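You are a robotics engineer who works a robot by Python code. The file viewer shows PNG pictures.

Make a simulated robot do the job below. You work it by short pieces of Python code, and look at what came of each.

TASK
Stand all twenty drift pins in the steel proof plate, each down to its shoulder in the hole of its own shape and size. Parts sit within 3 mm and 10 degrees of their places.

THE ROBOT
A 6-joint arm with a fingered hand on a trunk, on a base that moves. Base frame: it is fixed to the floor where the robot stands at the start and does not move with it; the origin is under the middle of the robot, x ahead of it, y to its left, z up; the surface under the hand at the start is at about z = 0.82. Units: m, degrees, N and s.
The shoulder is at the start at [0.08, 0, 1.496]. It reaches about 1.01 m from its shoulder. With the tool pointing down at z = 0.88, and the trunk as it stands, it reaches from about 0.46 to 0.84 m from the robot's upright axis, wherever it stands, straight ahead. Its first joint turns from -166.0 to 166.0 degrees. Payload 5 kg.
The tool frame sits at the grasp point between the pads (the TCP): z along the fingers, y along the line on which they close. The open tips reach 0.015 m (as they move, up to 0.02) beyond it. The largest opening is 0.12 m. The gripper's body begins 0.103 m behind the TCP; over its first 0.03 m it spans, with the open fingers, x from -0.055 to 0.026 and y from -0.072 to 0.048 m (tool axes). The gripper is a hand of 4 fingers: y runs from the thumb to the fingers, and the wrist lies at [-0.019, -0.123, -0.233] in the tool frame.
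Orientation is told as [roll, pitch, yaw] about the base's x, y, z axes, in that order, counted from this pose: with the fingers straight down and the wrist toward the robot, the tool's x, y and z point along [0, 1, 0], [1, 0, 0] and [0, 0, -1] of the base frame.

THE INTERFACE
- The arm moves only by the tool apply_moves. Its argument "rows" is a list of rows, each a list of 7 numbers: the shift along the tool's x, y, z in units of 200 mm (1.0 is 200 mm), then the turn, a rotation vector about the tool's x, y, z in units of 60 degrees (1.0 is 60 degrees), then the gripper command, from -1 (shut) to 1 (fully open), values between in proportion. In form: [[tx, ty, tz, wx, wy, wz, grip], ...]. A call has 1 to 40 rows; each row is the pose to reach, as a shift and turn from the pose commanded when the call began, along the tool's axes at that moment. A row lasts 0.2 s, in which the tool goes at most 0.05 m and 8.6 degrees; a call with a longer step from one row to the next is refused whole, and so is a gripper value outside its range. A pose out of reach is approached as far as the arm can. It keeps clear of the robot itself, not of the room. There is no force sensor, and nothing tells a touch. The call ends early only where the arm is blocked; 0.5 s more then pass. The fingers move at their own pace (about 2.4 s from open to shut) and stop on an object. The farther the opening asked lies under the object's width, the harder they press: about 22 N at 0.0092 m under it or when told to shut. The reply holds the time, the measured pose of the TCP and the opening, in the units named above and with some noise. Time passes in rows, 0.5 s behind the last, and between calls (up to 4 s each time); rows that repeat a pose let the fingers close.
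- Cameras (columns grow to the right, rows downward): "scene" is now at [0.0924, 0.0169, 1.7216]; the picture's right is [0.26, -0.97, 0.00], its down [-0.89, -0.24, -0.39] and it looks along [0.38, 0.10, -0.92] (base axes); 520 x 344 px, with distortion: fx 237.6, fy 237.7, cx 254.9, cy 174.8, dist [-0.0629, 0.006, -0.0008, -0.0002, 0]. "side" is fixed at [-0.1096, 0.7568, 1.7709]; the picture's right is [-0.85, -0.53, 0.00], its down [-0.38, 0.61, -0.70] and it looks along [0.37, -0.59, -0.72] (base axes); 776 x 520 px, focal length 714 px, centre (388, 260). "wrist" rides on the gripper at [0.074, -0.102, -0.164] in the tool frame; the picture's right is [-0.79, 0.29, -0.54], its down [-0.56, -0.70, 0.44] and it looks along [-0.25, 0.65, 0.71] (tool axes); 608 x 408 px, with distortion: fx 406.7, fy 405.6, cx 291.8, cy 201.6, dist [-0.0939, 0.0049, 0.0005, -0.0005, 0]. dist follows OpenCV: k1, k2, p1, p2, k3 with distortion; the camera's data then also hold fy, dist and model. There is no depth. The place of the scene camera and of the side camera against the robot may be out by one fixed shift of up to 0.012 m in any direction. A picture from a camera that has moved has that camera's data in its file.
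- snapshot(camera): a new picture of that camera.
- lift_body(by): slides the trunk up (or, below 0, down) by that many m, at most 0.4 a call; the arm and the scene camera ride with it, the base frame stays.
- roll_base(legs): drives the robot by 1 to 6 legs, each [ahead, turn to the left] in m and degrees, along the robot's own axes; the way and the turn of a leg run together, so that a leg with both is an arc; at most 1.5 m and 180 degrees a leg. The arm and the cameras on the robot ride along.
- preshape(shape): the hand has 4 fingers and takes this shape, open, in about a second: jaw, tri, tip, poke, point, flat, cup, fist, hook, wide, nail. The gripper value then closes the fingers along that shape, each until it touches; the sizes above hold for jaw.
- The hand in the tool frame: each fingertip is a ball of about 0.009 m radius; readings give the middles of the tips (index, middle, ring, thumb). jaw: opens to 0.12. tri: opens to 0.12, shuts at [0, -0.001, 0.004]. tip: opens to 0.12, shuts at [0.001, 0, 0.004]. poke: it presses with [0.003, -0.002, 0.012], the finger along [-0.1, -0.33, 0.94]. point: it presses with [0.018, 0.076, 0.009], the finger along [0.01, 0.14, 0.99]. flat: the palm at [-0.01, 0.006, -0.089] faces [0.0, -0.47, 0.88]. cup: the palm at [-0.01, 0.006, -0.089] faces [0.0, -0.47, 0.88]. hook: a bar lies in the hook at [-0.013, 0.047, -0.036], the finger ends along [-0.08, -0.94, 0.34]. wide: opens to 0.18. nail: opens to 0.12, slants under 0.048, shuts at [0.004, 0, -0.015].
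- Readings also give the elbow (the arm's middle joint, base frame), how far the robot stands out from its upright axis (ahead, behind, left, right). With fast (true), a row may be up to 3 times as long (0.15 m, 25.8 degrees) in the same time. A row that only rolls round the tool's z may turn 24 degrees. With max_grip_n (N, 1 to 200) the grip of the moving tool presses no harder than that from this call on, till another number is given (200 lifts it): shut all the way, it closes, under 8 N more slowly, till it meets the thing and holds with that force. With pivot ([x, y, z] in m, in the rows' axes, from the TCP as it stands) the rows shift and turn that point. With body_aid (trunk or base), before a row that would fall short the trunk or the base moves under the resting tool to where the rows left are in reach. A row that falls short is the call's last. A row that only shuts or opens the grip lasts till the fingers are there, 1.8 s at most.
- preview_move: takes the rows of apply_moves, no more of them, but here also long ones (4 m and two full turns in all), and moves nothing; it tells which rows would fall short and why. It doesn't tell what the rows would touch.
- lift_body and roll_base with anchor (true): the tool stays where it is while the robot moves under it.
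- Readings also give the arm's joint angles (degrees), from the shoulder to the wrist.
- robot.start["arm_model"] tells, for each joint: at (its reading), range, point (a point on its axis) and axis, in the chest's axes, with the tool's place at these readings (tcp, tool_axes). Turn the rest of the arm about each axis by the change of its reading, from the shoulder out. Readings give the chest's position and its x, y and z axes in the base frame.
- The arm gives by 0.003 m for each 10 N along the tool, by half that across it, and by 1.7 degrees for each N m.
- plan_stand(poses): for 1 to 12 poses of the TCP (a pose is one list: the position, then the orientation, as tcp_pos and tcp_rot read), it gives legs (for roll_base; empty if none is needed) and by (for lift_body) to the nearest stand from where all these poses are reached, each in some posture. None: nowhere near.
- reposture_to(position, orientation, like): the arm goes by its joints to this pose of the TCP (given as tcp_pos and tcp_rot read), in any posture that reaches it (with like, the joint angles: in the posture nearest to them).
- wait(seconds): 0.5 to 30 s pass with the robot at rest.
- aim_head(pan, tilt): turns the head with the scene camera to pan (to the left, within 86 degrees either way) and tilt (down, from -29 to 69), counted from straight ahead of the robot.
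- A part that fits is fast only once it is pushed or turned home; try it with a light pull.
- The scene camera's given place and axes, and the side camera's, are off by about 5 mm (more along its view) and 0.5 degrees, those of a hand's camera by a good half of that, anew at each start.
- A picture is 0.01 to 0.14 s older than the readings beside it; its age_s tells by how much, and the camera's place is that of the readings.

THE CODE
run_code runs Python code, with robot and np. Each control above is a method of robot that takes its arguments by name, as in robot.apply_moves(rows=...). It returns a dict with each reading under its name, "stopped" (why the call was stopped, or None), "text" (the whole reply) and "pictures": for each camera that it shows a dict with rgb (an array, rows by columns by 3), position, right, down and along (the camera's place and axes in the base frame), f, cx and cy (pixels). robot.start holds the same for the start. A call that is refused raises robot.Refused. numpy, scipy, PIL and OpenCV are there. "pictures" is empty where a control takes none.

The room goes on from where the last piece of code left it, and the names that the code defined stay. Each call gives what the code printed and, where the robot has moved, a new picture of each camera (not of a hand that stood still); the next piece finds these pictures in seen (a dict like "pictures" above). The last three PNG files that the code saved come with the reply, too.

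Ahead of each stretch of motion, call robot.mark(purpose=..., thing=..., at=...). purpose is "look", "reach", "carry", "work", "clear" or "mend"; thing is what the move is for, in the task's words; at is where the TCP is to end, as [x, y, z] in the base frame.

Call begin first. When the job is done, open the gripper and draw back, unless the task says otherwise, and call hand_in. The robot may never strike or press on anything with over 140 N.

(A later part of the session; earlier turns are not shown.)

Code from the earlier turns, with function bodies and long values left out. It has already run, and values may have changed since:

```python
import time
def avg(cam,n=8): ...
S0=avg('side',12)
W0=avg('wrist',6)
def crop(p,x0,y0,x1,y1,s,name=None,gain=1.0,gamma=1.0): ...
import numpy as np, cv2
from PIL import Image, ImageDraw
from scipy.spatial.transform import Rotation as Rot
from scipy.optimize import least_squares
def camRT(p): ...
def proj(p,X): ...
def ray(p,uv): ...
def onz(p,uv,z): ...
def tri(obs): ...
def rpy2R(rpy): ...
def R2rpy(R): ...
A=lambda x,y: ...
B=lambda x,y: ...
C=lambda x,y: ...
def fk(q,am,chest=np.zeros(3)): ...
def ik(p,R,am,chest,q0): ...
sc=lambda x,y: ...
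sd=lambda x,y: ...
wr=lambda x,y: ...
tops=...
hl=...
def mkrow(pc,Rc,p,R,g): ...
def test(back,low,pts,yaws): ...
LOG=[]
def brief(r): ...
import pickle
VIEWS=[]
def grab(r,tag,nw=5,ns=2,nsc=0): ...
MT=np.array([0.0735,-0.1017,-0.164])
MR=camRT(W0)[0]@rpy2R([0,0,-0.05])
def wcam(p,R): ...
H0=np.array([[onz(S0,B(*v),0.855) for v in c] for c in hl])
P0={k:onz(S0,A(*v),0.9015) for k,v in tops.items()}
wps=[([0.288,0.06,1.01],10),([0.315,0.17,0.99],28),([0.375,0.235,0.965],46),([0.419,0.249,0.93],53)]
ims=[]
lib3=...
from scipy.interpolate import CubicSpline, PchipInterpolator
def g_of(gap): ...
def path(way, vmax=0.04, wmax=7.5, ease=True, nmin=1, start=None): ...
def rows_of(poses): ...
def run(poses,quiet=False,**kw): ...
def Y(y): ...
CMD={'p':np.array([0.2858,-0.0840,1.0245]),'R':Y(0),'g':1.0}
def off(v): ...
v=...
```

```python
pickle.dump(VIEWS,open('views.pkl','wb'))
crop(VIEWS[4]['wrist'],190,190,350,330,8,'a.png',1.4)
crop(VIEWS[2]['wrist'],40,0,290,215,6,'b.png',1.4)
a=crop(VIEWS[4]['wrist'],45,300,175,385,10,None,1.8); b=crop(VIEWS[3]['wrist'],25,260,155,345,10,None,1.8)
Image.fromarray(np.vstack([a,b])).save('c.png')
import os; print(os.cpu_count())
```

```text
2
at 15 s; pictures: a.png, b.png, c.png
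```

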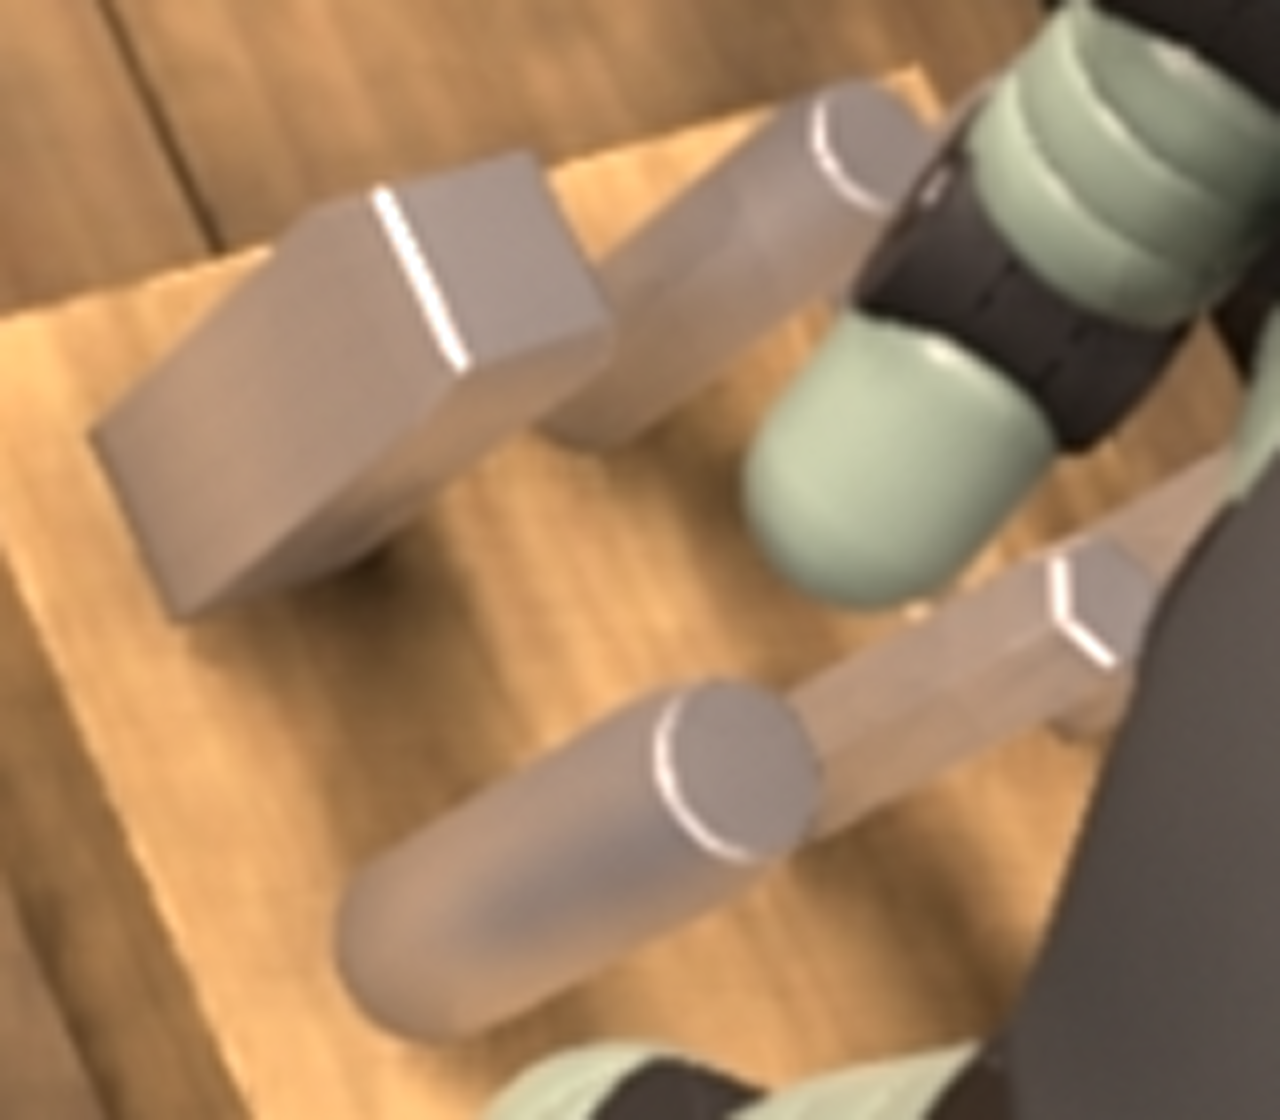

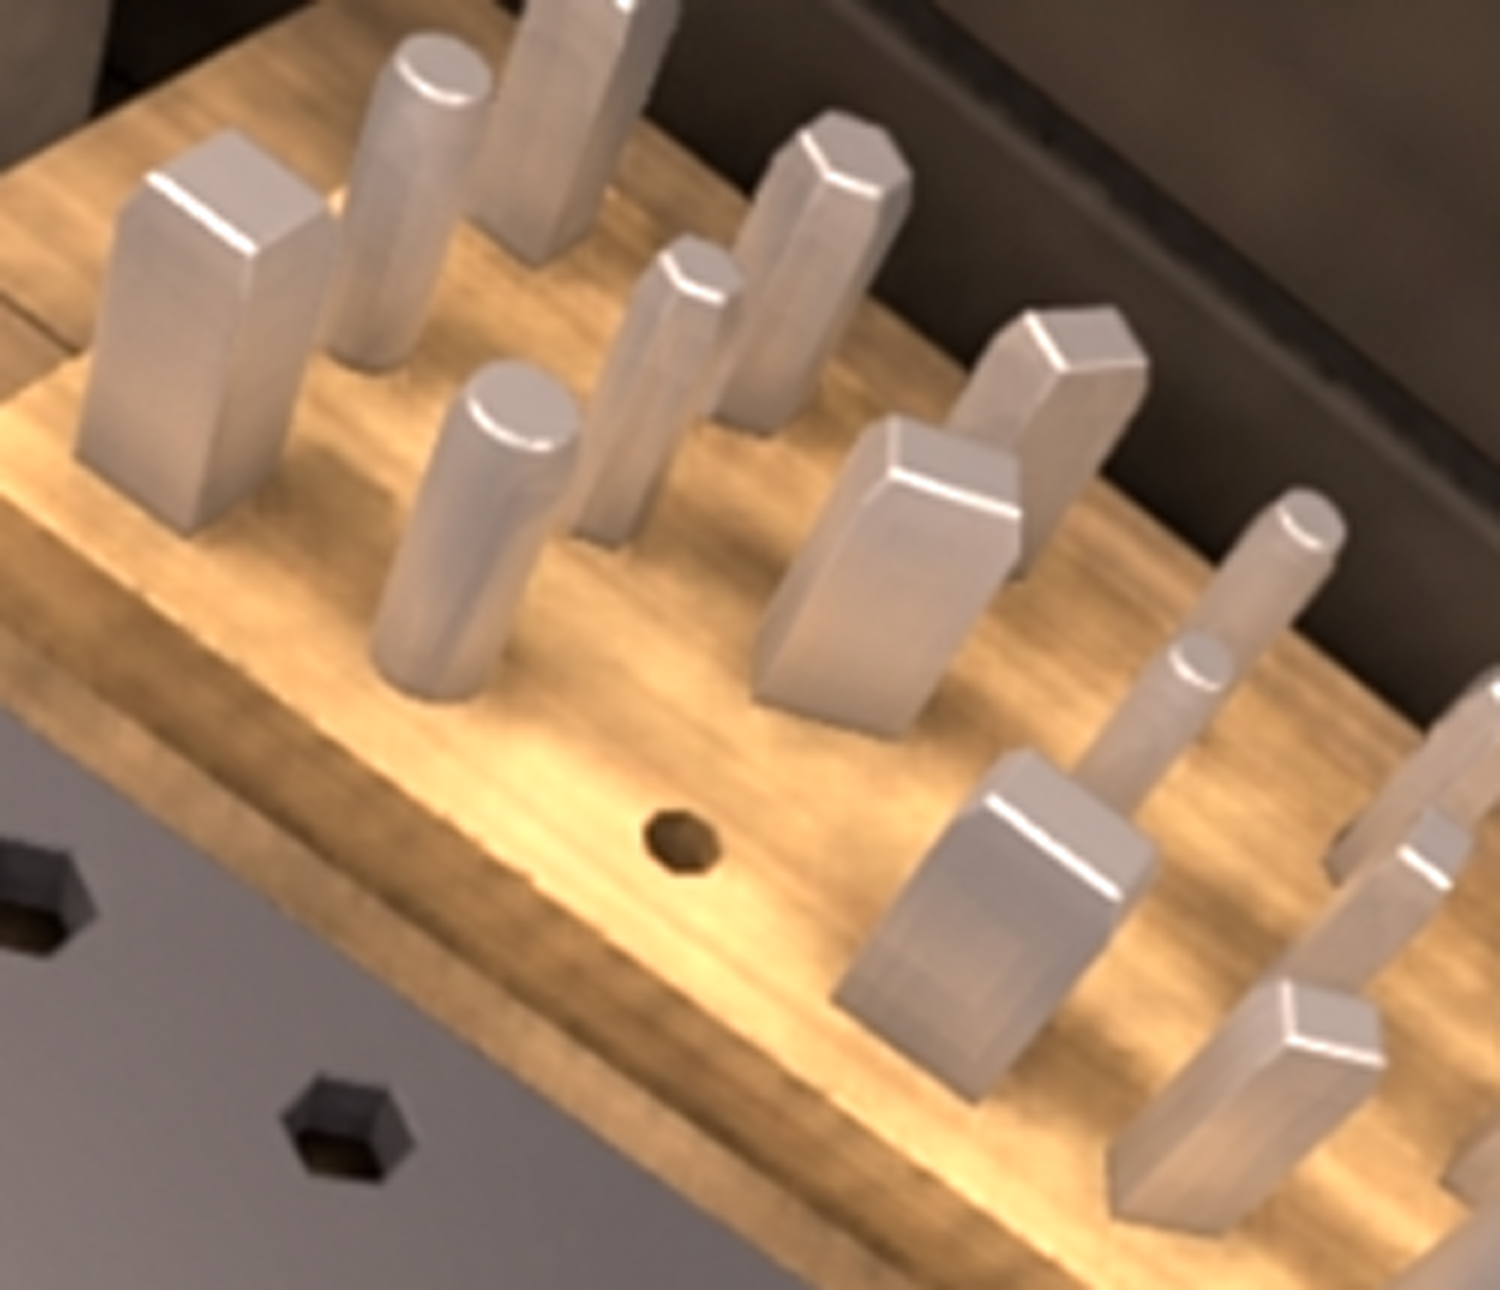

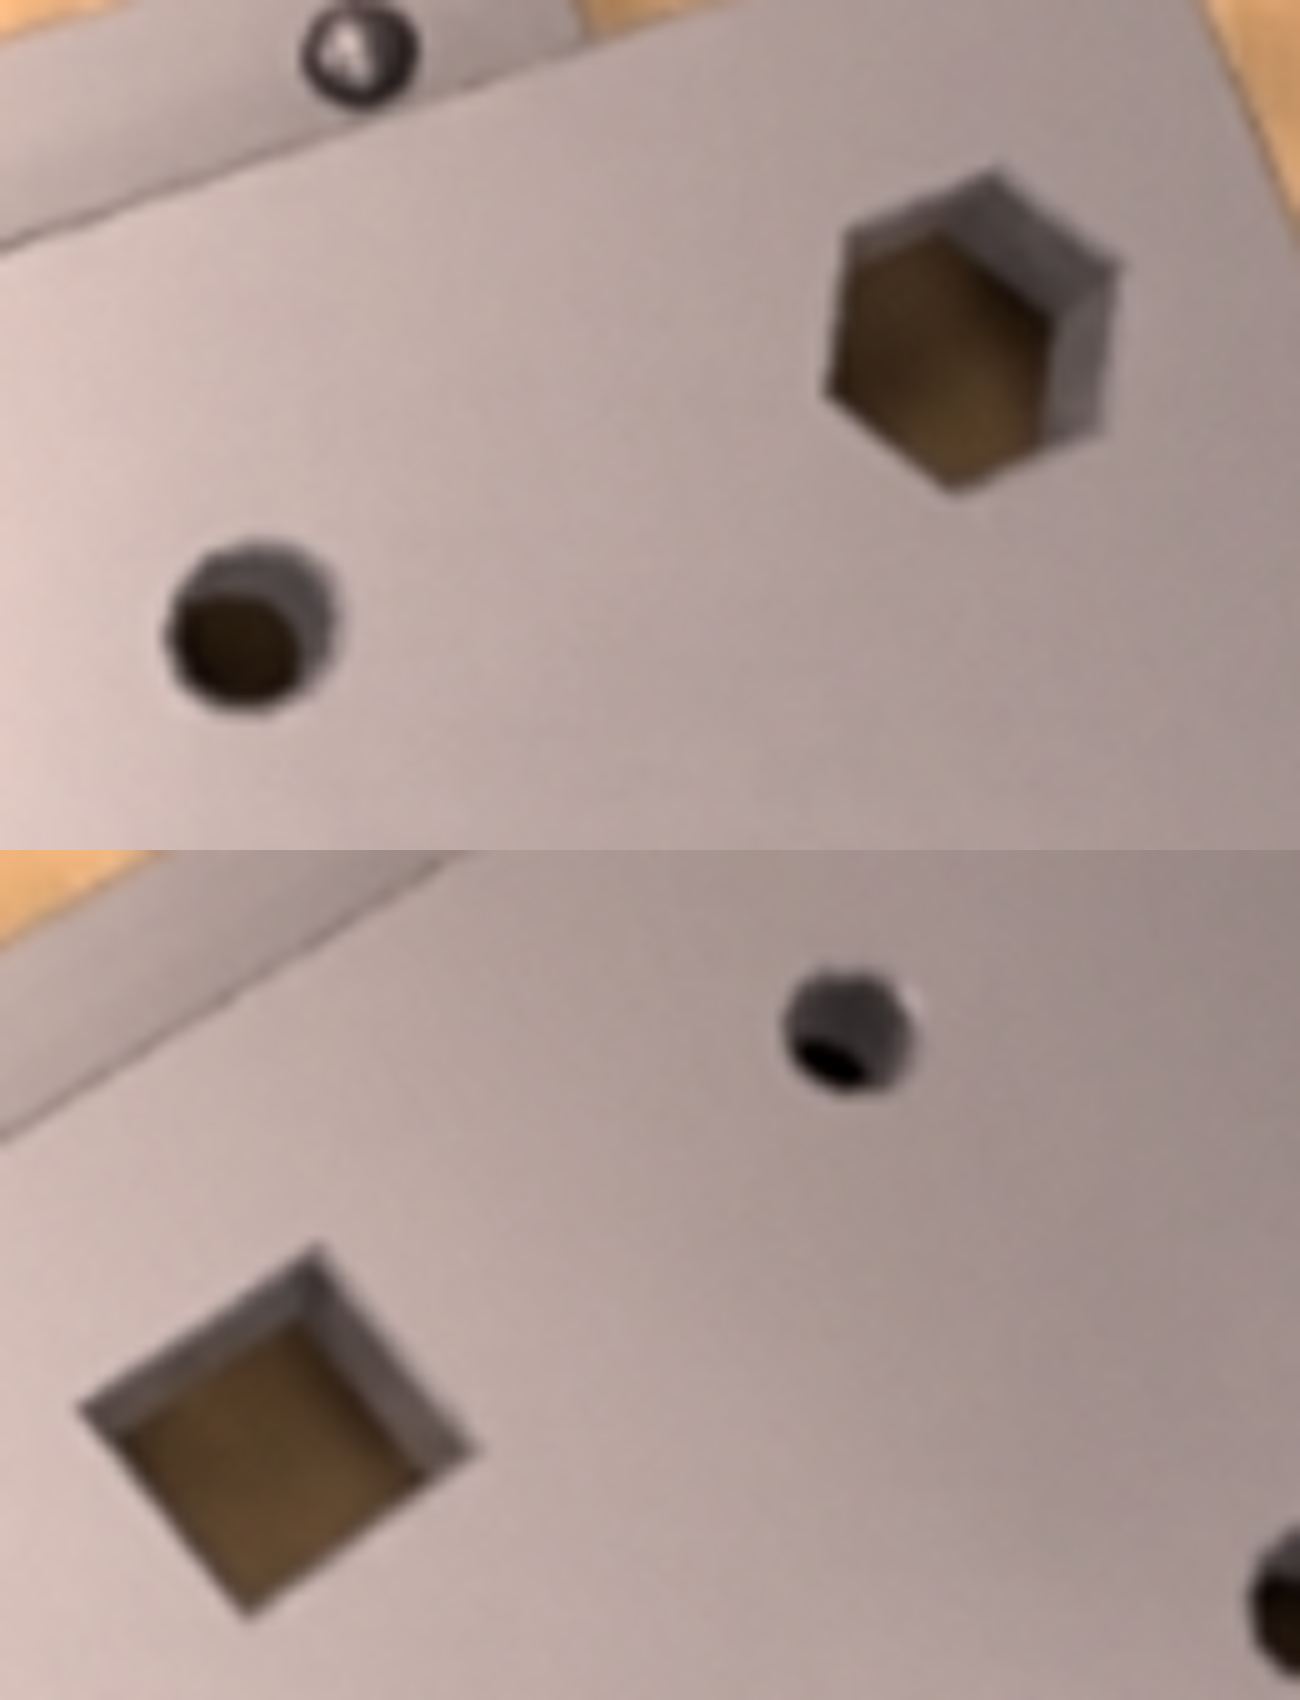

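```python
lib4=r'''
from scipy.ndimage import map_coordinates, gaussian_filter1d
from scipy.spatial import ConvexHull
import scipy.sparse as sps
def section(shape,a,b=None):
    if shape=='round':
        t=np.arange(24)*np.pi/12; return np.c_[np.cos(t),np.sin(t)]*a/2*1.004
    if shape=='hex':
        t=np.radians(30+60*np.arange(6)); return np.c_[np.cos(t),np.sin(t)]*a/np.sqrt(3)
    if shape=='sq': b=a
    return np.array([[a,-b],[a,b],[-a,b],[-a,-b]])/2
def rot2(y):
    c,s=np.cos(np.radians(y)),np.sin(np.radians(y)); return np.array([[c,-s],[s,c]])
def ring(shape,x,y,yaw,a,b,z):
    s=section(shape,a,b)@rot2(yaw).T+[x,y]; return np.c_[s,np.full(len(s),z)]
def corr(p,d):
    # d: rotvec (deg), shift (mm), both in camera axes
    R,t=camRT(p); q=dict(p); t=t+R.T@np.array(d[3:6])*1e-3; R=Rot.from_rotvec(d[:3],degrees=True).as_matrix()@R
    q.update(position=t,right=R[0],down=R[1],along=R[2]); return q
def edge_search(img,uv,n,R,pol=0,sig=0.6,tw=1.0):
    s=np.arange(-R-2,R+2.01,0.25); tg=np.c_[-n[:,1],n[:,0]]
    prof=0
    for k in (-tw,0,tw):
        P=uv[:,None,:]+n[:,None,:]*s[None,:,None]+tg[:,None,:]*k
        prof=prof+np.stack([map_coordinates(img[...,c],[P[...,1],P[...,0]],order=1,mode='nearest') for c in range(3)],-1)/3
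    g=gaussian_filter1d(prof,sig*4,axis=1,order=1)*4
    if pol: m=pol*g.mean(-1)
    else:
        gm=g.mean(-1,keepdims=True); m=np.sqrt((gm[...,0]**2)*0.5+2.0*((g-gm)**2).sum(-1))
    pk=(m[:,1:-1]>=m[:,:-2])&(m[:,1:-1]>m[:,2:])&(np.abs(s[1:-1])<=R)
    sc=np.where(pk,m[:,1:-1]*np.exp(-0.5*(s[1:-1]/(R*0.8))**2),-1)
    i=sc.argmax(1)+1; k=np.arange(len(uv)); a,b,c=m[k,i-1],m[k,i],m[k,i+1]
    d=s[i]+0.25*0.5*(a-c)/np.where(np.abs(a-2*b+c)>1e-9,a-2*b+c,1)
    return d,np.where(sc.max(1)>0,b,0)
def loop_samples(uv,idx,step=2.0,margin=1.2):
    # samples along closed polygon uv[idx]; returns i0,i1,t,pixel,outward normal
    out=[]; c=uv[idx].mean(0); many=len(idx)>14
    for i0,i1 in zip(idx,np.roll(idx,-1)):
        e=uv[i1]-uv[i0]; L=np.linalg.norm(e)
        if L<1e-6: continue
        n=np.array([e[1],-e[0]])/L
        if n@(uv[i0]-c)<0: n=-n
        if L<2*margin+.5:
            if not many: continue
            ts=[0.5]
        else:
            k=max(1,int((L-2*margin)/step+1)); ts=(margin+(np.arange(k)+.5)/k*(L-2*margin))/L
        for t in ts: out.append([i0,i1,t,*(uv[i0]+t*e),*n])
    return np.array(out).reshape(-1,7)
def handmask(v):
    m=np.zeros((408,608),np.uint8)
    cv2.fillPoly(m,[np.array([[608,140],[560,130],[500,100],[450,85],[405,90],[388,108],[350,140],[335,240],[325,275],[310,315],[295,345],[290,408],[608,408]])],1)
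    ft=np.array(v['read']['fingertips']); c=wcam(np.zeros(3),np.eye(3))
    ui=proj(c,ft[0]); ut=proj(c,ft[3])
    P=lambda a:tuple(int(round(x)) for x in a)
    cv2.line(m,P(ui),P(ui*.5+np.array([372,160])*.5+[-3,-3]),1,52); cv2.line(m,P(ui*.5+np.array([372,160])*.5),(385,150),1,62)
    cv2.line(m,P(ut),P(ut+[12,14]),1,60); cv2.line(m,P(ut+[12,14]),(325,365),1,80)
    return m>0
'''
open('lib4.py','w').write(lib4); exec(lib4)
# rectified top views for first guesses
def rectify(p,z,x0,x1,y0,y1,res=0.0003):
    xs=np.arange(x1,x0,-res); ys=np.arange(y1,y0,-res); X,Yy=np.meshgrid(xs,ys,indexing='ij')
    uv=proj(p,np.stack([X,Yy,np.full_like(X,z)],-1)).astype(np.float32)
    return cv2.remap(p['rgb'].astype(np.float32),uv[...,0],uv[...,1],cv2.INTER_CUBIC)
v2=VIEWS[2]['wrist']
cs=[(107,372),(244,470),(379,564),(509,652),(632,735),(153,568),(301,668),(444,760),(580,846),(46,686),(210,791),(369,888),(106,936)]
hs=[hl[0][4],hl[0][3],hl[0][2],hl[0][1],hl[0][0],hl[1][3],hl[1][2],hl[1][1],hl[1][0],hl[2][4],hl[2][3],hl[2][2],hl[3][3]]
for c,h in zip(cs,hs): print(tri([(v2,(np.array(c)+.5)/2.5-.5),(S0,B(*h))]))
ims=[]
for v in VIEWS[2:]:
    a=v['wrist']['rgb'].copy(); a[handmask(v)]*=[1,.5,.5]; ims.append(a)
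Image.fromarray(np.vstack(ims).astype(np.uint8)).save('a.png')
Image.fromarray(np.clip(rectify(S0,0.855,0.17,0.4,-0.01,0.3)*1.8,0,255).astype(np.uint8)).save('b.png')
Image.fromarray(np.clip(rectify(S0,0.9015,0.38,0.61,-0.01,0.34,0.00025)*1.4,0,255).astype(np.uint8)).save('c.png')
```

```text
(array([0.3385, 0.2514, 0.8431]), [array([ 2.5, -2.2]), array([1.3, 1.1])])
(array([0.3465, 0.1969, 0.8419]), [array([ 2.6, -2.4]), array([1.4, 1.2])])
(array([0.3547, 0.1417, 0.8401]), [array([ 2.4, -2.3]), array([1.2, 1.2])])
(array([0.3642, 0.0857, 0.8365]), [array([ 2. , -1.9]), array([1., 1.])])
(array([0.3748, 0.0278, 0.8312]), [array([ 1.8, -1.7]), array([0.9, 1. ])])
(array([0.3   , 0.1905, 0.8431]), [array([ 3. , -3.4]), array([1.8, 1.2])])
(array([0.3079, 0.1357, 0.8413]), [array([ 2.9, -3.5]), array([1.7, 1.2])])
(array([0.3165, 0.0801, 0.8386]), [array([ 2.5, -3.2]), array([1.6, 1.1])])
(array([0.3265, 0.0222, 0.833 ]), [array([ 2.2, -3.1]), array([1.5, 1.1])])
(array([0.2711, 0.1993, 0.7745]), [array([ 4. , -5.4]), array([3. , 1.4])])
(array([0.2833, 0.1338, 0.7624]), [array([ 3.6, -5.7]), array([3.1, 1.4])])
(array([0.2986, 0.0628, 0.7429]), [array([ 3.2, -6. ]), array([3.2, 1.4])])
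(array([0.2285, 0.1277, 0.7671]), [array([  5.4, -11.8]), array([5.7, 1.4])])
at 15 s; pictures: a.png, b.png, c.png
```

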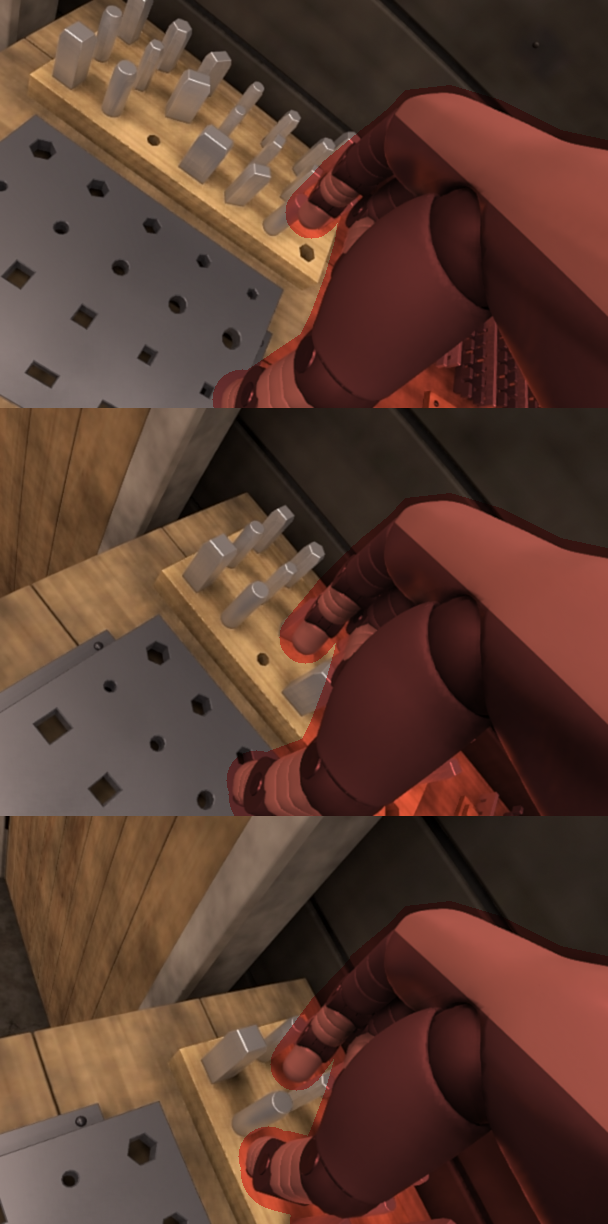

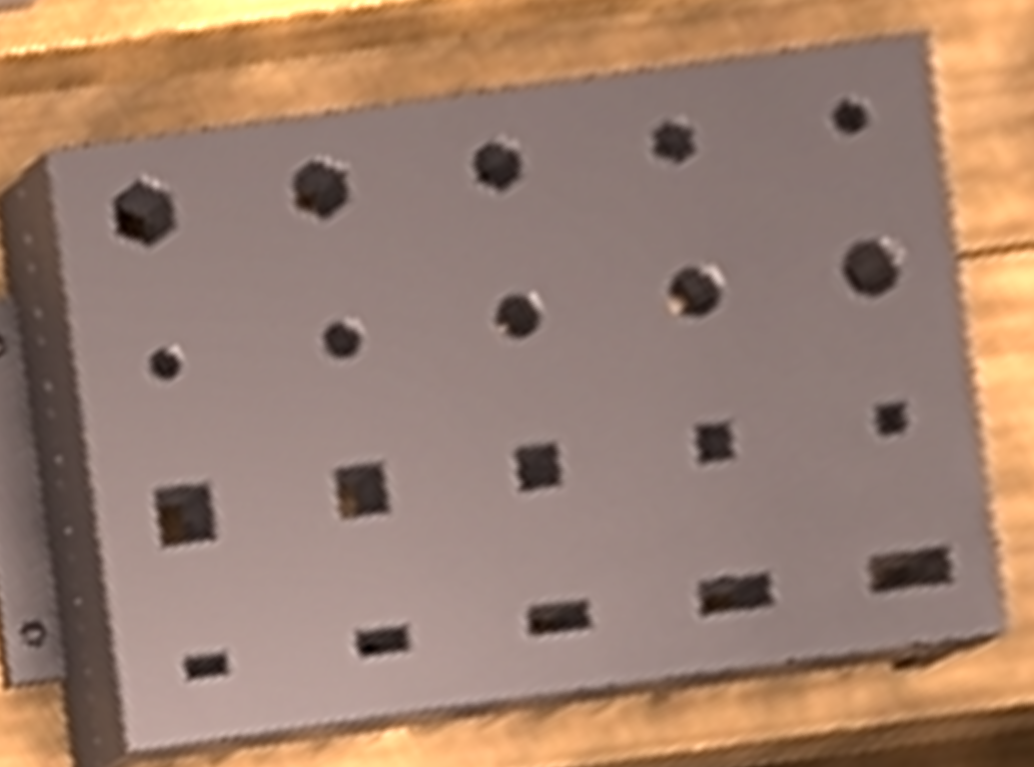

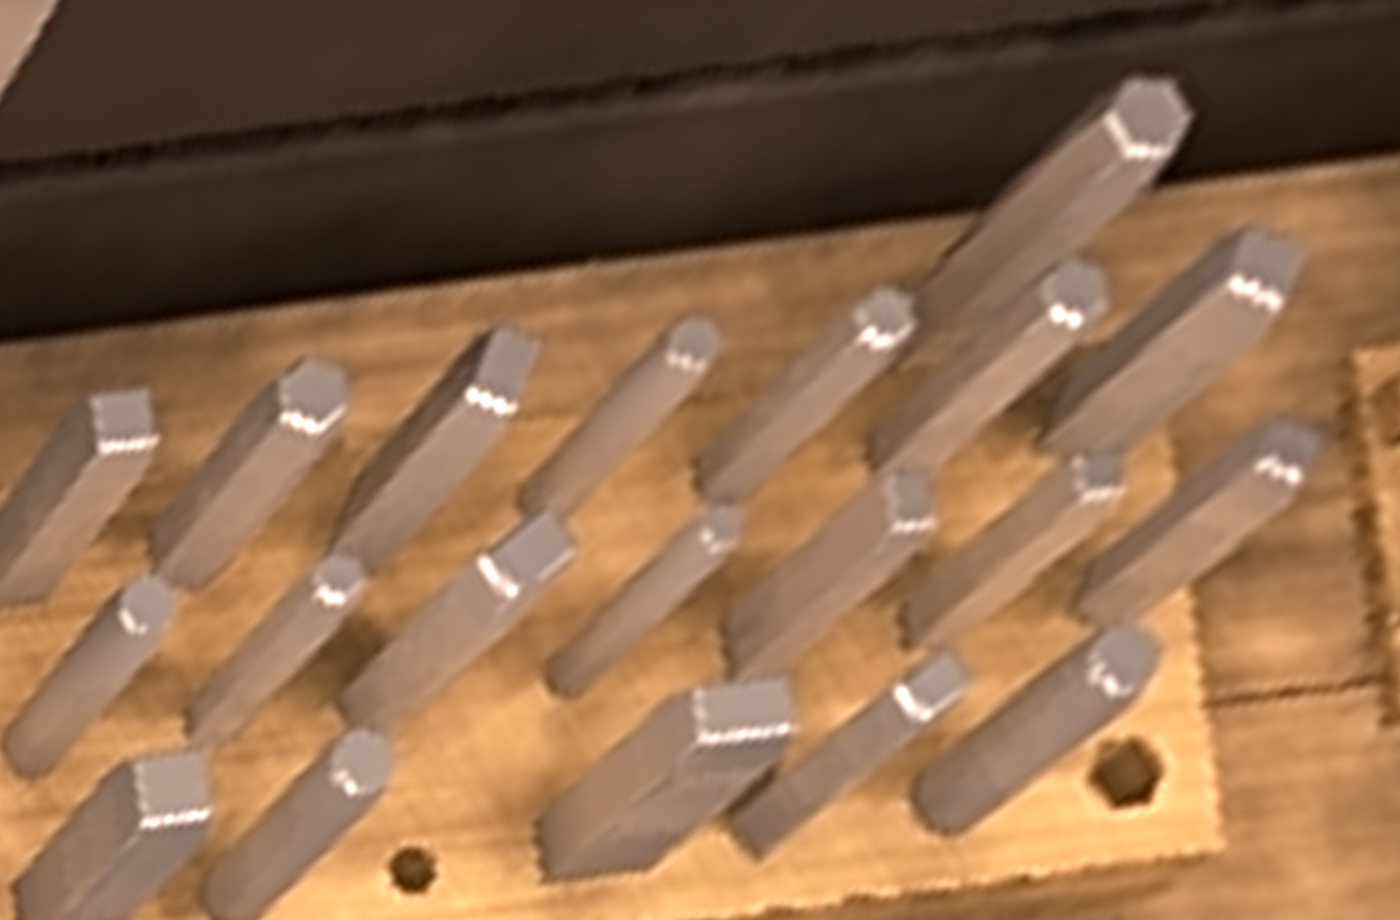

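```python
U=lambda x,y,s=2.5:(np.array([x,y])+.5)/s-.5
obs=[] # (view index, cam, point key, uv)
for i in range(4):
    for j in range(5): obs.append((0,'side',('H',i,j),B(*hl[i][j])))
for k,t in tops.items(): obs.append((0,'side',k,A(*t)))
for c,h in zip(cs,[(0,4),(0,3),(0,2),(0,1),(0,0),(1,3),(1,2),(1,1),(1,0),(2,3),(2,2),(2,1),(3,2)]): obs.append((2,'wrist',('H',)+h,U(*c)))
for c,h in [((394,612),(0,4)),((503,742),(0,3)),((275,695),(1,4)),((394,838),(1,3)),((514,979),(1,2)),((132,794),(2,4)),((263,953),(2,3))]: obs.append((3,'wrist',('H',)+h,U(*c)))
for c,h in [((356,832),(0,4)),((176,906),(1,4))]: obs.append((4,'wrist',('H',)+h,U(*c)))
for c,h in [((160,688),(0,1)),((401,806),(0,0)),((296,983),(1,0)),((179,1186),(2,0))]: obs.append((1,'wrist',('H',)+h,U(*c,4)))
for k,c in {'P20':(438,194),'P6':(104,318),'P7':(443,482),'P14':(275,775)}.items(): obs.append((0,'wrist',k,C(*c)))
for k,c in {'P19':(565,396),'P14':(825,387),'P7':(880,281),'P20':(851,159),'P6':(720,177),'P5':(545,70),'P11':(266,50),'P17':(148,158),'P18':(361,278),'P12':(460,166),'P13':(646,278)}.items(): obs.append((1,'wrist',k,U(*c,4)))
for k,c in {'P15':(199,80),'P16':(317,170),'P8':(284,31),'P9':(392,113),'P2':(456,66),'P3':(552,142),'P10':(499,194),'P4':(644,218),'P17':(547,349),'P18':(655,427),'P5':(734,291)}.items(): obs.append((2,'wrist',k,U(*c)))
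for k,c in {'P15':(558,343),'P16':(651,454),'P8':(641,300),'P9':(726,401),'P2':(791,356),'P1':(715,263)}.items(): obs.append((3,'wrist',k,U(*c)))
for k,c in {'P15':(630,556),'P16':(706,714)}.items(): obs.append((4,'wrist',k,U(*c)))
keys=[('H',i,j) for i in range(4) for j in range(5)]+list(tops)
X0=np.array([H0[k[1],k[2]] if k[0]=='H' else P0[k] for k in keys])
def f(x):
    X=x[12:].reshape(-1,3); res=[]
    cams={(i,c):corr(VIEWS[i][c],x[:6] if c=='wrist' else x[6:12]) for i,c in set((o[0],o[1]) for o in obs)}
    for i,c,k,uv in obs: res.append((proj(cams[i,c],X[keys.index(k)])-uv)/0.4)
    return np.r_[np.ravel(res),x[:3]/0.3,x[3:6]/3,x[6:9]/0.5,x[9:12]/8,(X[:20,2]-X[:20,2].mean())/1e-4,(X[20:,2]-X[20:,2].mean())/2e-3]
s=least_squares(f,np.r_[np.zeros(12),X0.ravel()],x_scale=np.r_[[.1]*3,[1]*3,[.1]*3,[1]*3,[1e-3]*120],max_nfev=15)
print(s.x[:12]); XX=s.x[12:].reshape(-1,3)
for k,x in zip(keys,XX): print(k,x)
rr=s.fun[:2*len(obs)].reshape(-1,2)*.4
for i,c in sorted(set((o[0],o[1]) for o in obs)):
    m=[n for n,o in enumerate(obs) if o[:2]==(i,c)]; print(i,c,rr[m].mean(0),rr[m].std(0))
```

```text
[ -0.3935   0.031    0.358   -3.1559  -3.8442   0.9107  -0.2541   0.0892   0.3335   5.0514   5.3117 -11.7101]
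('H', 0, 0) [0.3661 0.0386 0.8489]
('H', 0, 1) [0.3582 0.0925 0.8488]
('H', 0, 2) [0.3494 0.1468 0.8489]
('H', 0, 3) [0.3422 0.2006 0.8489]
('H', 0, 4) [0.3341 0.2543 0.8489]
('H', 1, 0) [0.3201 0.032  0.8489]
('H', 1, 1) [0.3116 0.0866 0.8489]
('H', 1, 2) [0.3039 0.14   0.8489]
('H', 1, 3) [0.2965 0.1939 0.8489]
('H', 1, 4) [0.2882 0.2477 0.8489]
('H', 2, 0) [0.2751 0.0254 0.8489]
('H', 2, 1) [0.2657 0.0799 0.8489]
('H', 2, 2) [0.2579 0.1338 0.8489]
('H', 2, 3) [0.2504 0.1873 0.8489]
('H', 2, 4) [0.243  0.2415 0.8489]
('H', 3, 0) [0.2275 0.0196 0.8489]
('H', 3, 1) [0.2199 0.0732 0.8489]
('H', 3, 2) [0.2123 0.1271 0.8489]
('H', 3, 3) [0.2049 0.1809 0.8489]
('H', 3, 4) [0.1967 0.2345 0.8489]
P1 [0.499  0.3137 0.9062]
P2 [0.5048 0.2658 0.9059]
P3 [0.5116 0.2187 0.9051]
P4 [0.5174 0.1709 0.9055]
P5 [0.5258 0.1228 0.9054]
P6 [0.5315 0.074  0.9076]
P7 [0.5388 0.0267 0.9065]
P20 [0.5777 0.0544 0.9041]
P8 [0.452  0.3074 0.9051]
P9 [0.4586 0.2595 0.9059]
P10 [0.4655 0.2118 0.906 ]
P11 [0.4732 0.1632 0.9063]
P12 [0.4801 0.1156 0.9062]
P13 [0.4871 0.0682 0.9062]
P14 [0.4929 0.0199 0.9067]
P15 [0.4061 0.3009 0.9058]
P16 [0.4131 0.2531 0.9057]
P17 [0.4275 0.1568 0.9042]
P18 [0.4346 0.1094 0.9051]
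P19 [0.4407 0.0614 0.9067]
0 side [-0.     -0.0004] [0.176  0.2533]
0 wrist [-0.0835 -0.2343] [0.1715 0.1155]
1 wrist [-0.3017  0.3757] [0.3624 0.2987]
2 wrist [ 0.4649 -0.3376] [0.3696 0.3363]
3 wrist [-0.5623  0.2677] [0.2572 0.2097]
4 wrist [ 0.2982 -0.0052] [0.4449 0.2388]
at 15 s; pictures: none, as the robot has not moved
```

```python
lib5=r'''
PAR={}; PRI={}; OBJ={}
def setp(k,v,sig=None,mean=None):
    PAR[k]=float(v)
    if sig is not None: PRI[k]=(float(v if mean is None else mean),sig)
def set6(n,v,sr,stt,zero=True):
    for i in range(6): setp((n,i),v[i],sr if i<3 else stt,0 if zero else None)
def get6(n,P=None): P=P or PAR; return np.array([P[(n,i)] for i in range(6)])
def okeys(n):
    o=OBJ[n]; k=[(n,'x'),(n,'y'),(n,'yaw')]; sz=o.get('size',n)
    k+= [(sz,'a')]+([(sz,'b')] if o['shape']=='rect' else [])
    if o['kind']=='loop': return k+[o['z']]
    k+=[(n,'z'),(n,'tx'),(n,'ty'),'L','tc','th']
    if o.get('shank'): k+=['sh','Ls','sc','sl']
    return k
def verts(n,P=None):
    # mm and degrees in PAR; returns metres. Pins: (x,y,z) is the middle of the top face
    P=P or PAR; o=OBJ[n]; sz=o.get('size',n); a=P[(sz,'a')]; b=P.get((sz,'b'),a); s=o['shape']
    if o['kind']=='loop': return ring(s,P[(n,'x')],P[(n,'y')],P[(n,'yaw')],a,b,P[o['z']])*1e-3
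    L=P['L']; rs=[(2*P['tc'],0),(0,-P['th']),(0,-L)]
    if o.get('shank'): rs+=[(2*P['sh'],-L),(2*P['sh'],-L-P['Ls']+P['sl']),(2*P['sh']+2*P['sc'],-L-P['Ls'])]
    V=np.vstack([ring(s,0,0,P[(n,'yaw')],a-d,b-d,z) for d,z in rs])
    # tx,ty: the lower end leans to +x,+y by that many degrees
    return (V@Rot.from_rotvec([P[(n,'ty')],-P[(n,'tx')],0],degrees=True).as_matrix().T+[P[(n,'x')],P[(n,'y')],P[(n,'z')]])*1e-3
def vcam(vw,P=None):
    c=vw['cam']
    for n in vw['chain']: c=corr(c,get6(n,P))
    return c
def inside(poly,pts,m):
    p=poly.astype(np.float32); return np.array([cv2.pointPolygonTest(p,(float(a),float(b)),True)>-m for a,b in pts],bool)
def outlines(vw):
    c=vcam(vw); R,t=camRT(c); parts=[]
    for n in vw['objs']:
        V=verts(n); Z=(V-t)@R.T
        if Z[:,2].min()<0.03 or np.abs(Z[:,:2]/Z[:,2:]).min(0).max()>1.15: continue
        uv=proj(c,V); o=OBJ[n]
        if o['kind']=='loop': parts.append((n,uv,np.arange(len(V)),0))
        else:
            k=len(V)//(2 if o.get('shank') else 1)
            parts.append((n,uv,ConvexHull(uv[:k]).vertices,1))
            if o.get('shank'): parts.append((n,uv,ConvexHull(uv[k:]).vertices+k,2))
    return parts
def associate(vw,R):
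    img=vw['cam']['rgb'].astype(np.float32); h,w=img.shape[:2]; parts=outlines(vw); out=[]
    for ip,(n,uv,idx,pin) in enumerate(parts):
        if n in vw.get('skip',()): continue
        o=OBJ[n]; S=loop_samples(uv,idx,o.get('step',2.0) if w<700 else o.get('step',2.0)*.7,1.2 if w<700 else 0.9)
        if len(S)==0: continue
        q=S[:,3:5]; S=S[(q[:,0]>3)&(q[:,0]<w-4)&(q[:,1]>3)&(q[:,1]<h-4)]
        if vw.get('mask') is not None and len(S): S=S[~vw['mask'][S[:,4].round().astype(int),S[:,3].round().astype(int)]]
        for jp,(n2,uv2,idx2,pin2) in enumerate(parts):
            if jp==ip or not pin2 or not len(S): continue
            if (uv2.max(0)<uv.min(0)-3).any() or (uv2.min(0)>uv.max(0)+3).any(): continue
            if n in vw.get('front',()) and n2!=n and vw.get('nocross') is None: continue
            S=S[~inside(uv2[idx2],S[:,3:5],1.8 if n2!=n else 0.8)]
        if not len(S): continue
        d,m=edge_search(img,S[:,3:5],S[:,5:7],R,o.get('pol',0),tw=0.7)
        ok=m>o.get('thr',2.5); S=S[ok]; d=d[ok]; m=m[ok]
        if len(S): out.append(dict(n=n,i0=S[:,0].astype(int),i1=S[:,1].astype(int),t=S[:,2:3],q=S[:,3:5]+S[:,5:7]*d[:,None],nr=S[:,5:7],w=np.clip(m/8,.3,1)*o.get('w',1)*vw.get('w',1),part=pin))
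    vw['as']=out
def solve(views,free,Rs=(3,2,1.5,1.5),its=2,sig=0.25,verbose=False):
    free=list(free); ix={k:i for i,k in enumerate(free)}; N=len(free)
    for R in Rs:
        for vw in views: associate(vw,R)
        for it in range(its):
            Hh=np.zeros((N,N)); g=np.zeros(N); cache={}
            for vw in views:
                if not vw['as']: continue
                c=vcam(vw); cks=[(n,i) for n in vw['chain'] for i in range(6) if (n,i) in ix]; cs_=[]
                for k in cks:
                    PAR[k]+=0.01; cs_.append(vcam(vw)); PAR[k]-=0.01
                Xs=[];dXs=[]
                for a in vw['as']:
                    n=a['n']
                    if n not in cache:
                        V=verts(n); ks=[k for k in okeys(n) if k in ix]; dV=[]
                        for k in ks:
                            PAR[k]+=0.01; dV.append((verts(n)-V)/0.01); PAR[k]-=0.01
                        cache[n]=(V,ks,np.array(dV).reshape(len(ks),len(V),3))
                    V,ks,dV=cache[n]; Xs.append(V[a['i0']]*(1-a['t'])+V[a['i1']]*a['t']); dXs.append(dV[:,a['i0']]*(1-a['t'])+dV[:,a['i1']]*a['t'])
                X=np.vstack(Xs); nr=np.vstack([a['nr'] for a in vw['as']]); q=np.vstack([a['q'] for a in vw['as']])
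                F=lambda c_,X_:((proj(c_,X_)-q)*nr).sum(1)
                r=F(c,X); JX=np.stack([(F(c,X+e*1e-5)-r)/1e-5 for e in np.eye(3)],1)
                JC=np.stack([(F(c2,X)-r)/0.01 for c2 in cs_],1) if cks else np.zeros((len(r),0)); o=0
                for a,dX in zip(vw['as'],dXs):
                    m=len(a['t']); sl=slice(o,o+m); o+=m; rr=r[sl]; a['r']=rr
                    J=np.c_[np.einsum('kmj,mj->mk',dX,JX[sl]),JC[sl]]; ii=[ix[k] for k in cache[a['n']][1]+cks]
                    cc=max(0.35,R*0.25); w=a['w']/(1+(rr/cc)**2)/sig**2/3
                    if ii: Hh[np.ix_(ii,ii)]+=J.T@(J*w[:,None]); g[ii]+=J.T@(w*rr)
            for k,i in ix.items():
                mu,s=PRI.get(k,(PAR[k],5.0)); Hh[i,i]+=1/s**2; g[i]+=(PAR[k]-mu)/s**2
            dx=-np.linalg.solve(Hh,g)
            for k,i in ix.items(): PAR[k]+=dx[i]
        if verbose:
            rr=np.concatenate([a['r'] for vw in views for a in vw['as']]); print(R,len(rr),'mad',np.median(np.abs(rr))*1.48,np.abs(dx).max())
    C=np.linalg.inv(Hh); return {k:np.sqrt(C[i,i]) for k,i in ix.items()},C
def overlay(vw,box,s,gain=1.4,pts=True):
    x0,y0,x1,y1=box; im=np.ascontiguousarray(crop(vw['cam'],x0,y0,x1,y1,s,None,gain))
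    T=lambda u:np.round((((u-[x0,y0])+.5)*s-.5)*16).astype(np.int32)
    for n,uv,idx,pin in outlines(vw):
        if OBJ[n].get('step',2)>3: continue
        cv2.polylines(im,[T(uv[idx])],True,(0,255,0) if pin else (0,255,255),1,cv2.LINE_AA,4)
        if pin==1:
            k=len(section(OBJ[n]['shape'],1,1)); cv2.polylines(im,[T(uv[:k])],True,(0,200,0),1,cv2.LINE_AA,4)
    if pts:
        for a in vw.get('as',[]):
            for q in T(a['q']): cv2.circle(im,(int(q[0]),int(q[1])),20,(255,0,0),-1,cv2.LINE_AA,4)
    return im
'''
open('lib5.py','w').write(lib5); exec(lib5)
SH=['hex','round','sq','rect']
set6('mount',s.x[:6],0.4,3); set6('side',s.x[6:12],0.5,8)
setp('zh',848.5,5); setp('zp',849,5); setp('L',57,5); setp('tc',1.2,1); setp('th',7,3)
sizes=[[9,11,13,15,17],[17,15,13,11,9],[9,11,13,15,17],[(12,24),(11,21),(9,18),(8,15),(7,12)]]
HN=[]
for i in range(4):
    for j in range(5):
        n=f'H{i}{j}'; HN.append(n); OBJ[n]=dict(kind='loop',shape=SH[i],z='zh',pol=1,thr=4); X=XX[i*5+j]*1e3
        setp((n,'x'),X[0],3); setp((n,'y'),X[1],3); setp((n,'yaw'),38 if i==0 else 8,20 if i!=1 else .01)
        z=sizes[i][j]
        if i==3: setp((n,'a'),z[0],3); setp((n,'b'),z[1],3)
        else: setp((n,'a'),z,3)
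OBJ['plate']=dict(kind='loop',shape='rect',z='zp',step=5,w=0.3)
cx=XX[:20].mean(0)*1e3
for k,v_ in zip('x y yaw a b'.split(),[cx[0],cx[1],8,184,272]): setp(('plate',k),v_,5)
pin0={'P1':('sq',6,16),'P2':('hex',10,19),'P3':('rect',70,15,24),'P4':('round',0,14),'P5':('hex',35,15),'P6':('hex',10,17),'P7':('sq',-20,18),'P20':('hex',0,22),
'P8':('round',0,16),'P9':('hex',10,13),'P10':('rect',38,16,26),'P11':('round',0,12),'P12':('rect',95,12,18),'P13':('sq',5,12),'P14':('sq',-18,14),
'P15':('sq',8,20),'P16':('round',0,18),'P17':('rect',6,17,28),'P18':('rect',38,13,20),'P19':('round',0,20)}
PN=list(pin0)
for n,z in pin0.items():
    OBJ[n]=dict(kind='pin',shape=z[0]); X=XX[keys.index(n)]*1e3
    setp((n,'x'),X[0],3); setp((n,'y'),X[1],3); setp((n,'z'),905.8 if n!='P20' else 904,0.3 if n!='P20' else 3); setp((n,'yaw'),z[1],20 if z[0]!='round' else .01); setp((n,'tx'),0,.15); setp((n,'ty'),0,.15); setp((n,'a'),z[2],3)
    if z[0]=='rect': setp((n,'b'),z[3],3)
def mkview(i,cam,objs,**kw):
    v=VIEWS[i]
    if cam=='wrist':
        if (f'v{i}',0) not in PAR: set6(f'v{i}',np.zeros(6),0.08,0.8)
        return dict(cam=v['wrist'],chain=[f'v{i}','mount'],mask=handmask(v),objs=list(objs),i=i,**kw)
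    return dict(cam=v[cam],chain=[cam],mask=None,objs=list(objs),i=i,**kw)
VW=[mkview(i,'wrist',HN+PN+['plate']) for i in range(5)]+[mkview(0,'side',HN+PN+['plate'])]
K6=lambda n:[(n,i) for i in range(6)]
freeC=K6('mount')+K6('side')+sum([K6(f'v{i}') for i in range(5)],[])
for vw in VW: vw['skip']=set(PN+['plate']) if vw['i'] or vw['chain']==['side'] else set(HN+['plate'])
t=time.time()
sd_,_=solve(VW[1:],freeC+list(dict.fromkeys(sum([okeys(n) for n in HN],[]))),Rs=(2.5,2,1.5),verbose=True)
for vw in VW: vw['skip']=set()
allk=list(dict.fromkeys(sum([okeys(n) for n in HN+PN+['plate']],[])))
sd_,_=solve(VW,freeC+allk,Rs=(3,2.5,2,1.5,1.5),verbose=True); print(time.time()-t)
def report(names):
    for n in names: print(n,OBJ[n]['shape'],' '.join(f"{k[1] if isinstance(k,tuple) else k}={PAR[k]:.2f}" for k in okeys(n) if isinstance(k,tuple)), f"sd yaw {sd_.get((n,'yaw'),0):.1f}")
report(HN+PN+['plate']); print({k:round(PAR[k],2) for k in('zh','zp','L','tc','th')})
for n in ['mount','side']+[f'v{i}' for i in range(5)]: print(n,get6(n))
Image.fromarray(overlay(VW[2],(0,0,340,300),4.5)).save('a.png')
Image.fromarray(overlay(VW[1],(0,0,250,260),5)).save('b.png')
Image.fromarray(overlay(VW[5],(185,200,470,430),5.5)).save('c.png')
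```

```text
2.5 1162 mad 0.20782885689907052 0.6699979892107348
2 1201 mad 0.2025876938823107 0.13192690683312647
1.5 1200 mad 0.1926900603285318 0.07301388273615649
3 4495 mad 0.21381287073004657 4.572841697046987
2.5 4522 mad 0.17423364937485536 3.089254041776002
2 4492 mad 0.16118891439600172 0.9262161567107605
1.5 4465 mad 0.15808087762484208 0.18299244025264583
1.5 4461 mad 0.15611585353466076 0.028509084566734726
7.993300676345825
H00 hex x=365.10 y=38.64 yaw=37.39 a=9.68 sd yaw 5.6
H01 hex x=357.46 y=92.40 yaw=38.85 a=11.73 sd yaw 3.2
H02 hex x=349.77 y=146.17 yaw=38.46 a=13.69 sd yaw 2.6
H03 hex x=342.13 y=200.02 yaw=38.67 a=15.70 sd yaw 1.3
H04 hex x=334.40 y=253.65 yaw=38.00 a=18.02 sd yaw 0.9
H10 round x=319.13 y=32.03 yaw=8.00 a=17.08 sd yaw 0.0
H11 round x=311.51 y=85.68 yaw=8.00 a=14.94 sd yaw 0.0
H12 round x=303.84 y=139.55 yaw=8.00 a=12.93 sd yaw 0.0
H13 round x=296.28 y=193.35 yaw=8.00 a=10.88 sd yaw 0.0
H14 round x=288.50 y=247.17 yaw=8.00 a=9.28 sd yaw 0.0
H20 sq x=273.58 y=25.44 yaw=8.23 a=9.29 sd yaw 1.4
H21 sq x=265.94 y=79.14 yaw=8.21 a=11.29 sd yaw 1.3
H22 sq x=258.17 y=133.01 yaw=8.31 a=13.25 sd yaw 0.9
H23 sq x=250.51 y=186.75 yaw=8.01 a=15.43 sd yaw 0.5
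H24 sq x=242.90 y=240.63 yaw=8.22 a=17.54 sd yaw 0.5
H30 rect x=227.86 y=18.56 yaw=8.41 a=11.80 b=25.58 sd yaw 0.5
H31 rect x=220.04 y=72.96 yaw=6.87 a=10.10 b=21.94 sd yaw 1.7
H32 rect x=212.51 y=126.42 yaw=7.79 a=9.12 b=19.73 sd yaw 0.5
H33 rect x=204.83 y=180.21 yaw=8.19 a=7.23 b=15.48 sd yaw 3.6
H34 rect x=196.96 y=233.93 yaw=8.04 a=6.30 b=12.65 sd yaw 4.9
P1 sq x=497.99 y=313.52 yaw=7.23 a=17.43 z=905.85 tx=-0.03 ty=0.02 sd yaw 0.8
P2 hex x=504.78 y=265.79 yaw=38.12 a=20.35 z=905.66 tx=0.00 ty=0.02 sd yaw 1.2
P3 rect x=511.49 y=217.93 yaw=67.14 a=15.56 b=22.57 z=905.80 tx=0.03 ty=0.06 sd yaw 0.7
P4 round x=518.52 y=170.21 yaw=-0.00 a=15.29 z=905.92 tx=-0.03 ty=0.03 sd yaw 0.0
P5 hex x=525.15 y=122.37 yaw=37.80 a=16.37 z=905.89 tx=0.01 ty=0.02 sd yaw 1.1
P6 hex x=531.86 y=74.61 yaw=38.02 a=18.32 z=905.76 tx=0.10 ty=0.05 sd yaw 0.9
P7 sq x=538.60 y=26.78 yaw=-22.04 a=19.34 z=905.74 tx=0.10 ty=-0.01 sd yaw 0.6
P20 hex x=577.78 y=54.32 yaw=-4.72 a=22.40 z=902.74 tx=0.07 ty=-0.04 sd yaw 1.0
P8 round x=452.18 y=307.01 yaw=0.00 a=17.13 z=905.78 tx=-0.01 ty=0.01 sd yaw 0.0
P9 hex x=458.98 y=259.23 yaw=36.25 a=14.13 z=905.89 tx=0.01 ty=-0.05 sd yaw 2.4
P10 rect x=465.82 y=211.44 yaw=38.13 a=15.92 b=26.45 z=905.61 tx=-0.03 ty=0.01 sd yaw 0.7
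P11 round x=472.58 y=163.55 yaw=0.00 a=12.97 z=906.04 tx=-0.06 ty=-0.01 sd yaw 0.0
P12 rect x=479.35 y=115.75 yaw=97.98 a=12.45 b=17.07 z=905.89 tx=-0.00 ty=-0.05 sd yaw 0.7
P13 sq x=485.93 y=68.12 yaw=9.42 a=13.07 z=905.81 tx=-0.01 ty=0.07 sd yaw 1.2
P14 sq x=493.26 y=20.16 yaw=-21.06 a=15.50 z=905.80 tx=-0.17 ty=0.05 sd yaw 0.6
P15 sq x=406.26 y=300.37 yaw=7.74 a=21.16 z=905.56 tx=0.13 ty=0.07 sd yaw 0.4
P16 round x=413.08 y=252.58 yaw=-0.00 a=18.92 z=905.82 tx=-0.01 ty=0.06 sd yaw 0.0
P17 rect x=426.88 y=157.03 yaw=8.10 a=17.04 b=29.30 z=905.74 tx=-0.02 ty=0.00 sd yaw 0.4
P18 rect x=433.71 y=109.24 yaw=38.61 a=13.54 b=20.30 z=905.82 tx=-0.07 ty=0.02 sd yaw 0.7
P19 round x=440.33 y=61.41 yaw=-0.00 a=20.90 z=905.84 tx=0.02 ty=0.07 sd yaw 0.0
plate rect x=281.32 y=136.48 yaw=8.09 a=184.44 b=271.15 sd yaw 0.1
{'zh': np.float64(848.03), 'zp': np.float64(848.11), 'L': np.float64(59.59), 'tc': np.float64(1.78), 'th': np.float64(7.18)}
mount [-0.2881  0.3651  0.3323 -1.6418 -3.4667  2.3255]
side [-0.1201  0.0391  0.352   4.442   2.851  -9.5104]
v0 [-0.0043  0.0395 -0.035  -0.1052 -0.5842 -0.2389]
v1 [ 0.0062 -0.02   -0.0138 -0.6753  0.3412 -0.8504]
v2 [-0.0243 -0.0298 -0.011   0.7962 -0.3251 -0.4644]
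v3 [ 0.0145  0.0232  0.0475 -0.2275  0.0687  0.6598]
v4 [-0.0037  0.0017  0.0256  0.0948  0.2531  1.0587]
at 15 s; pictures: a.png, b.png, c.png
```

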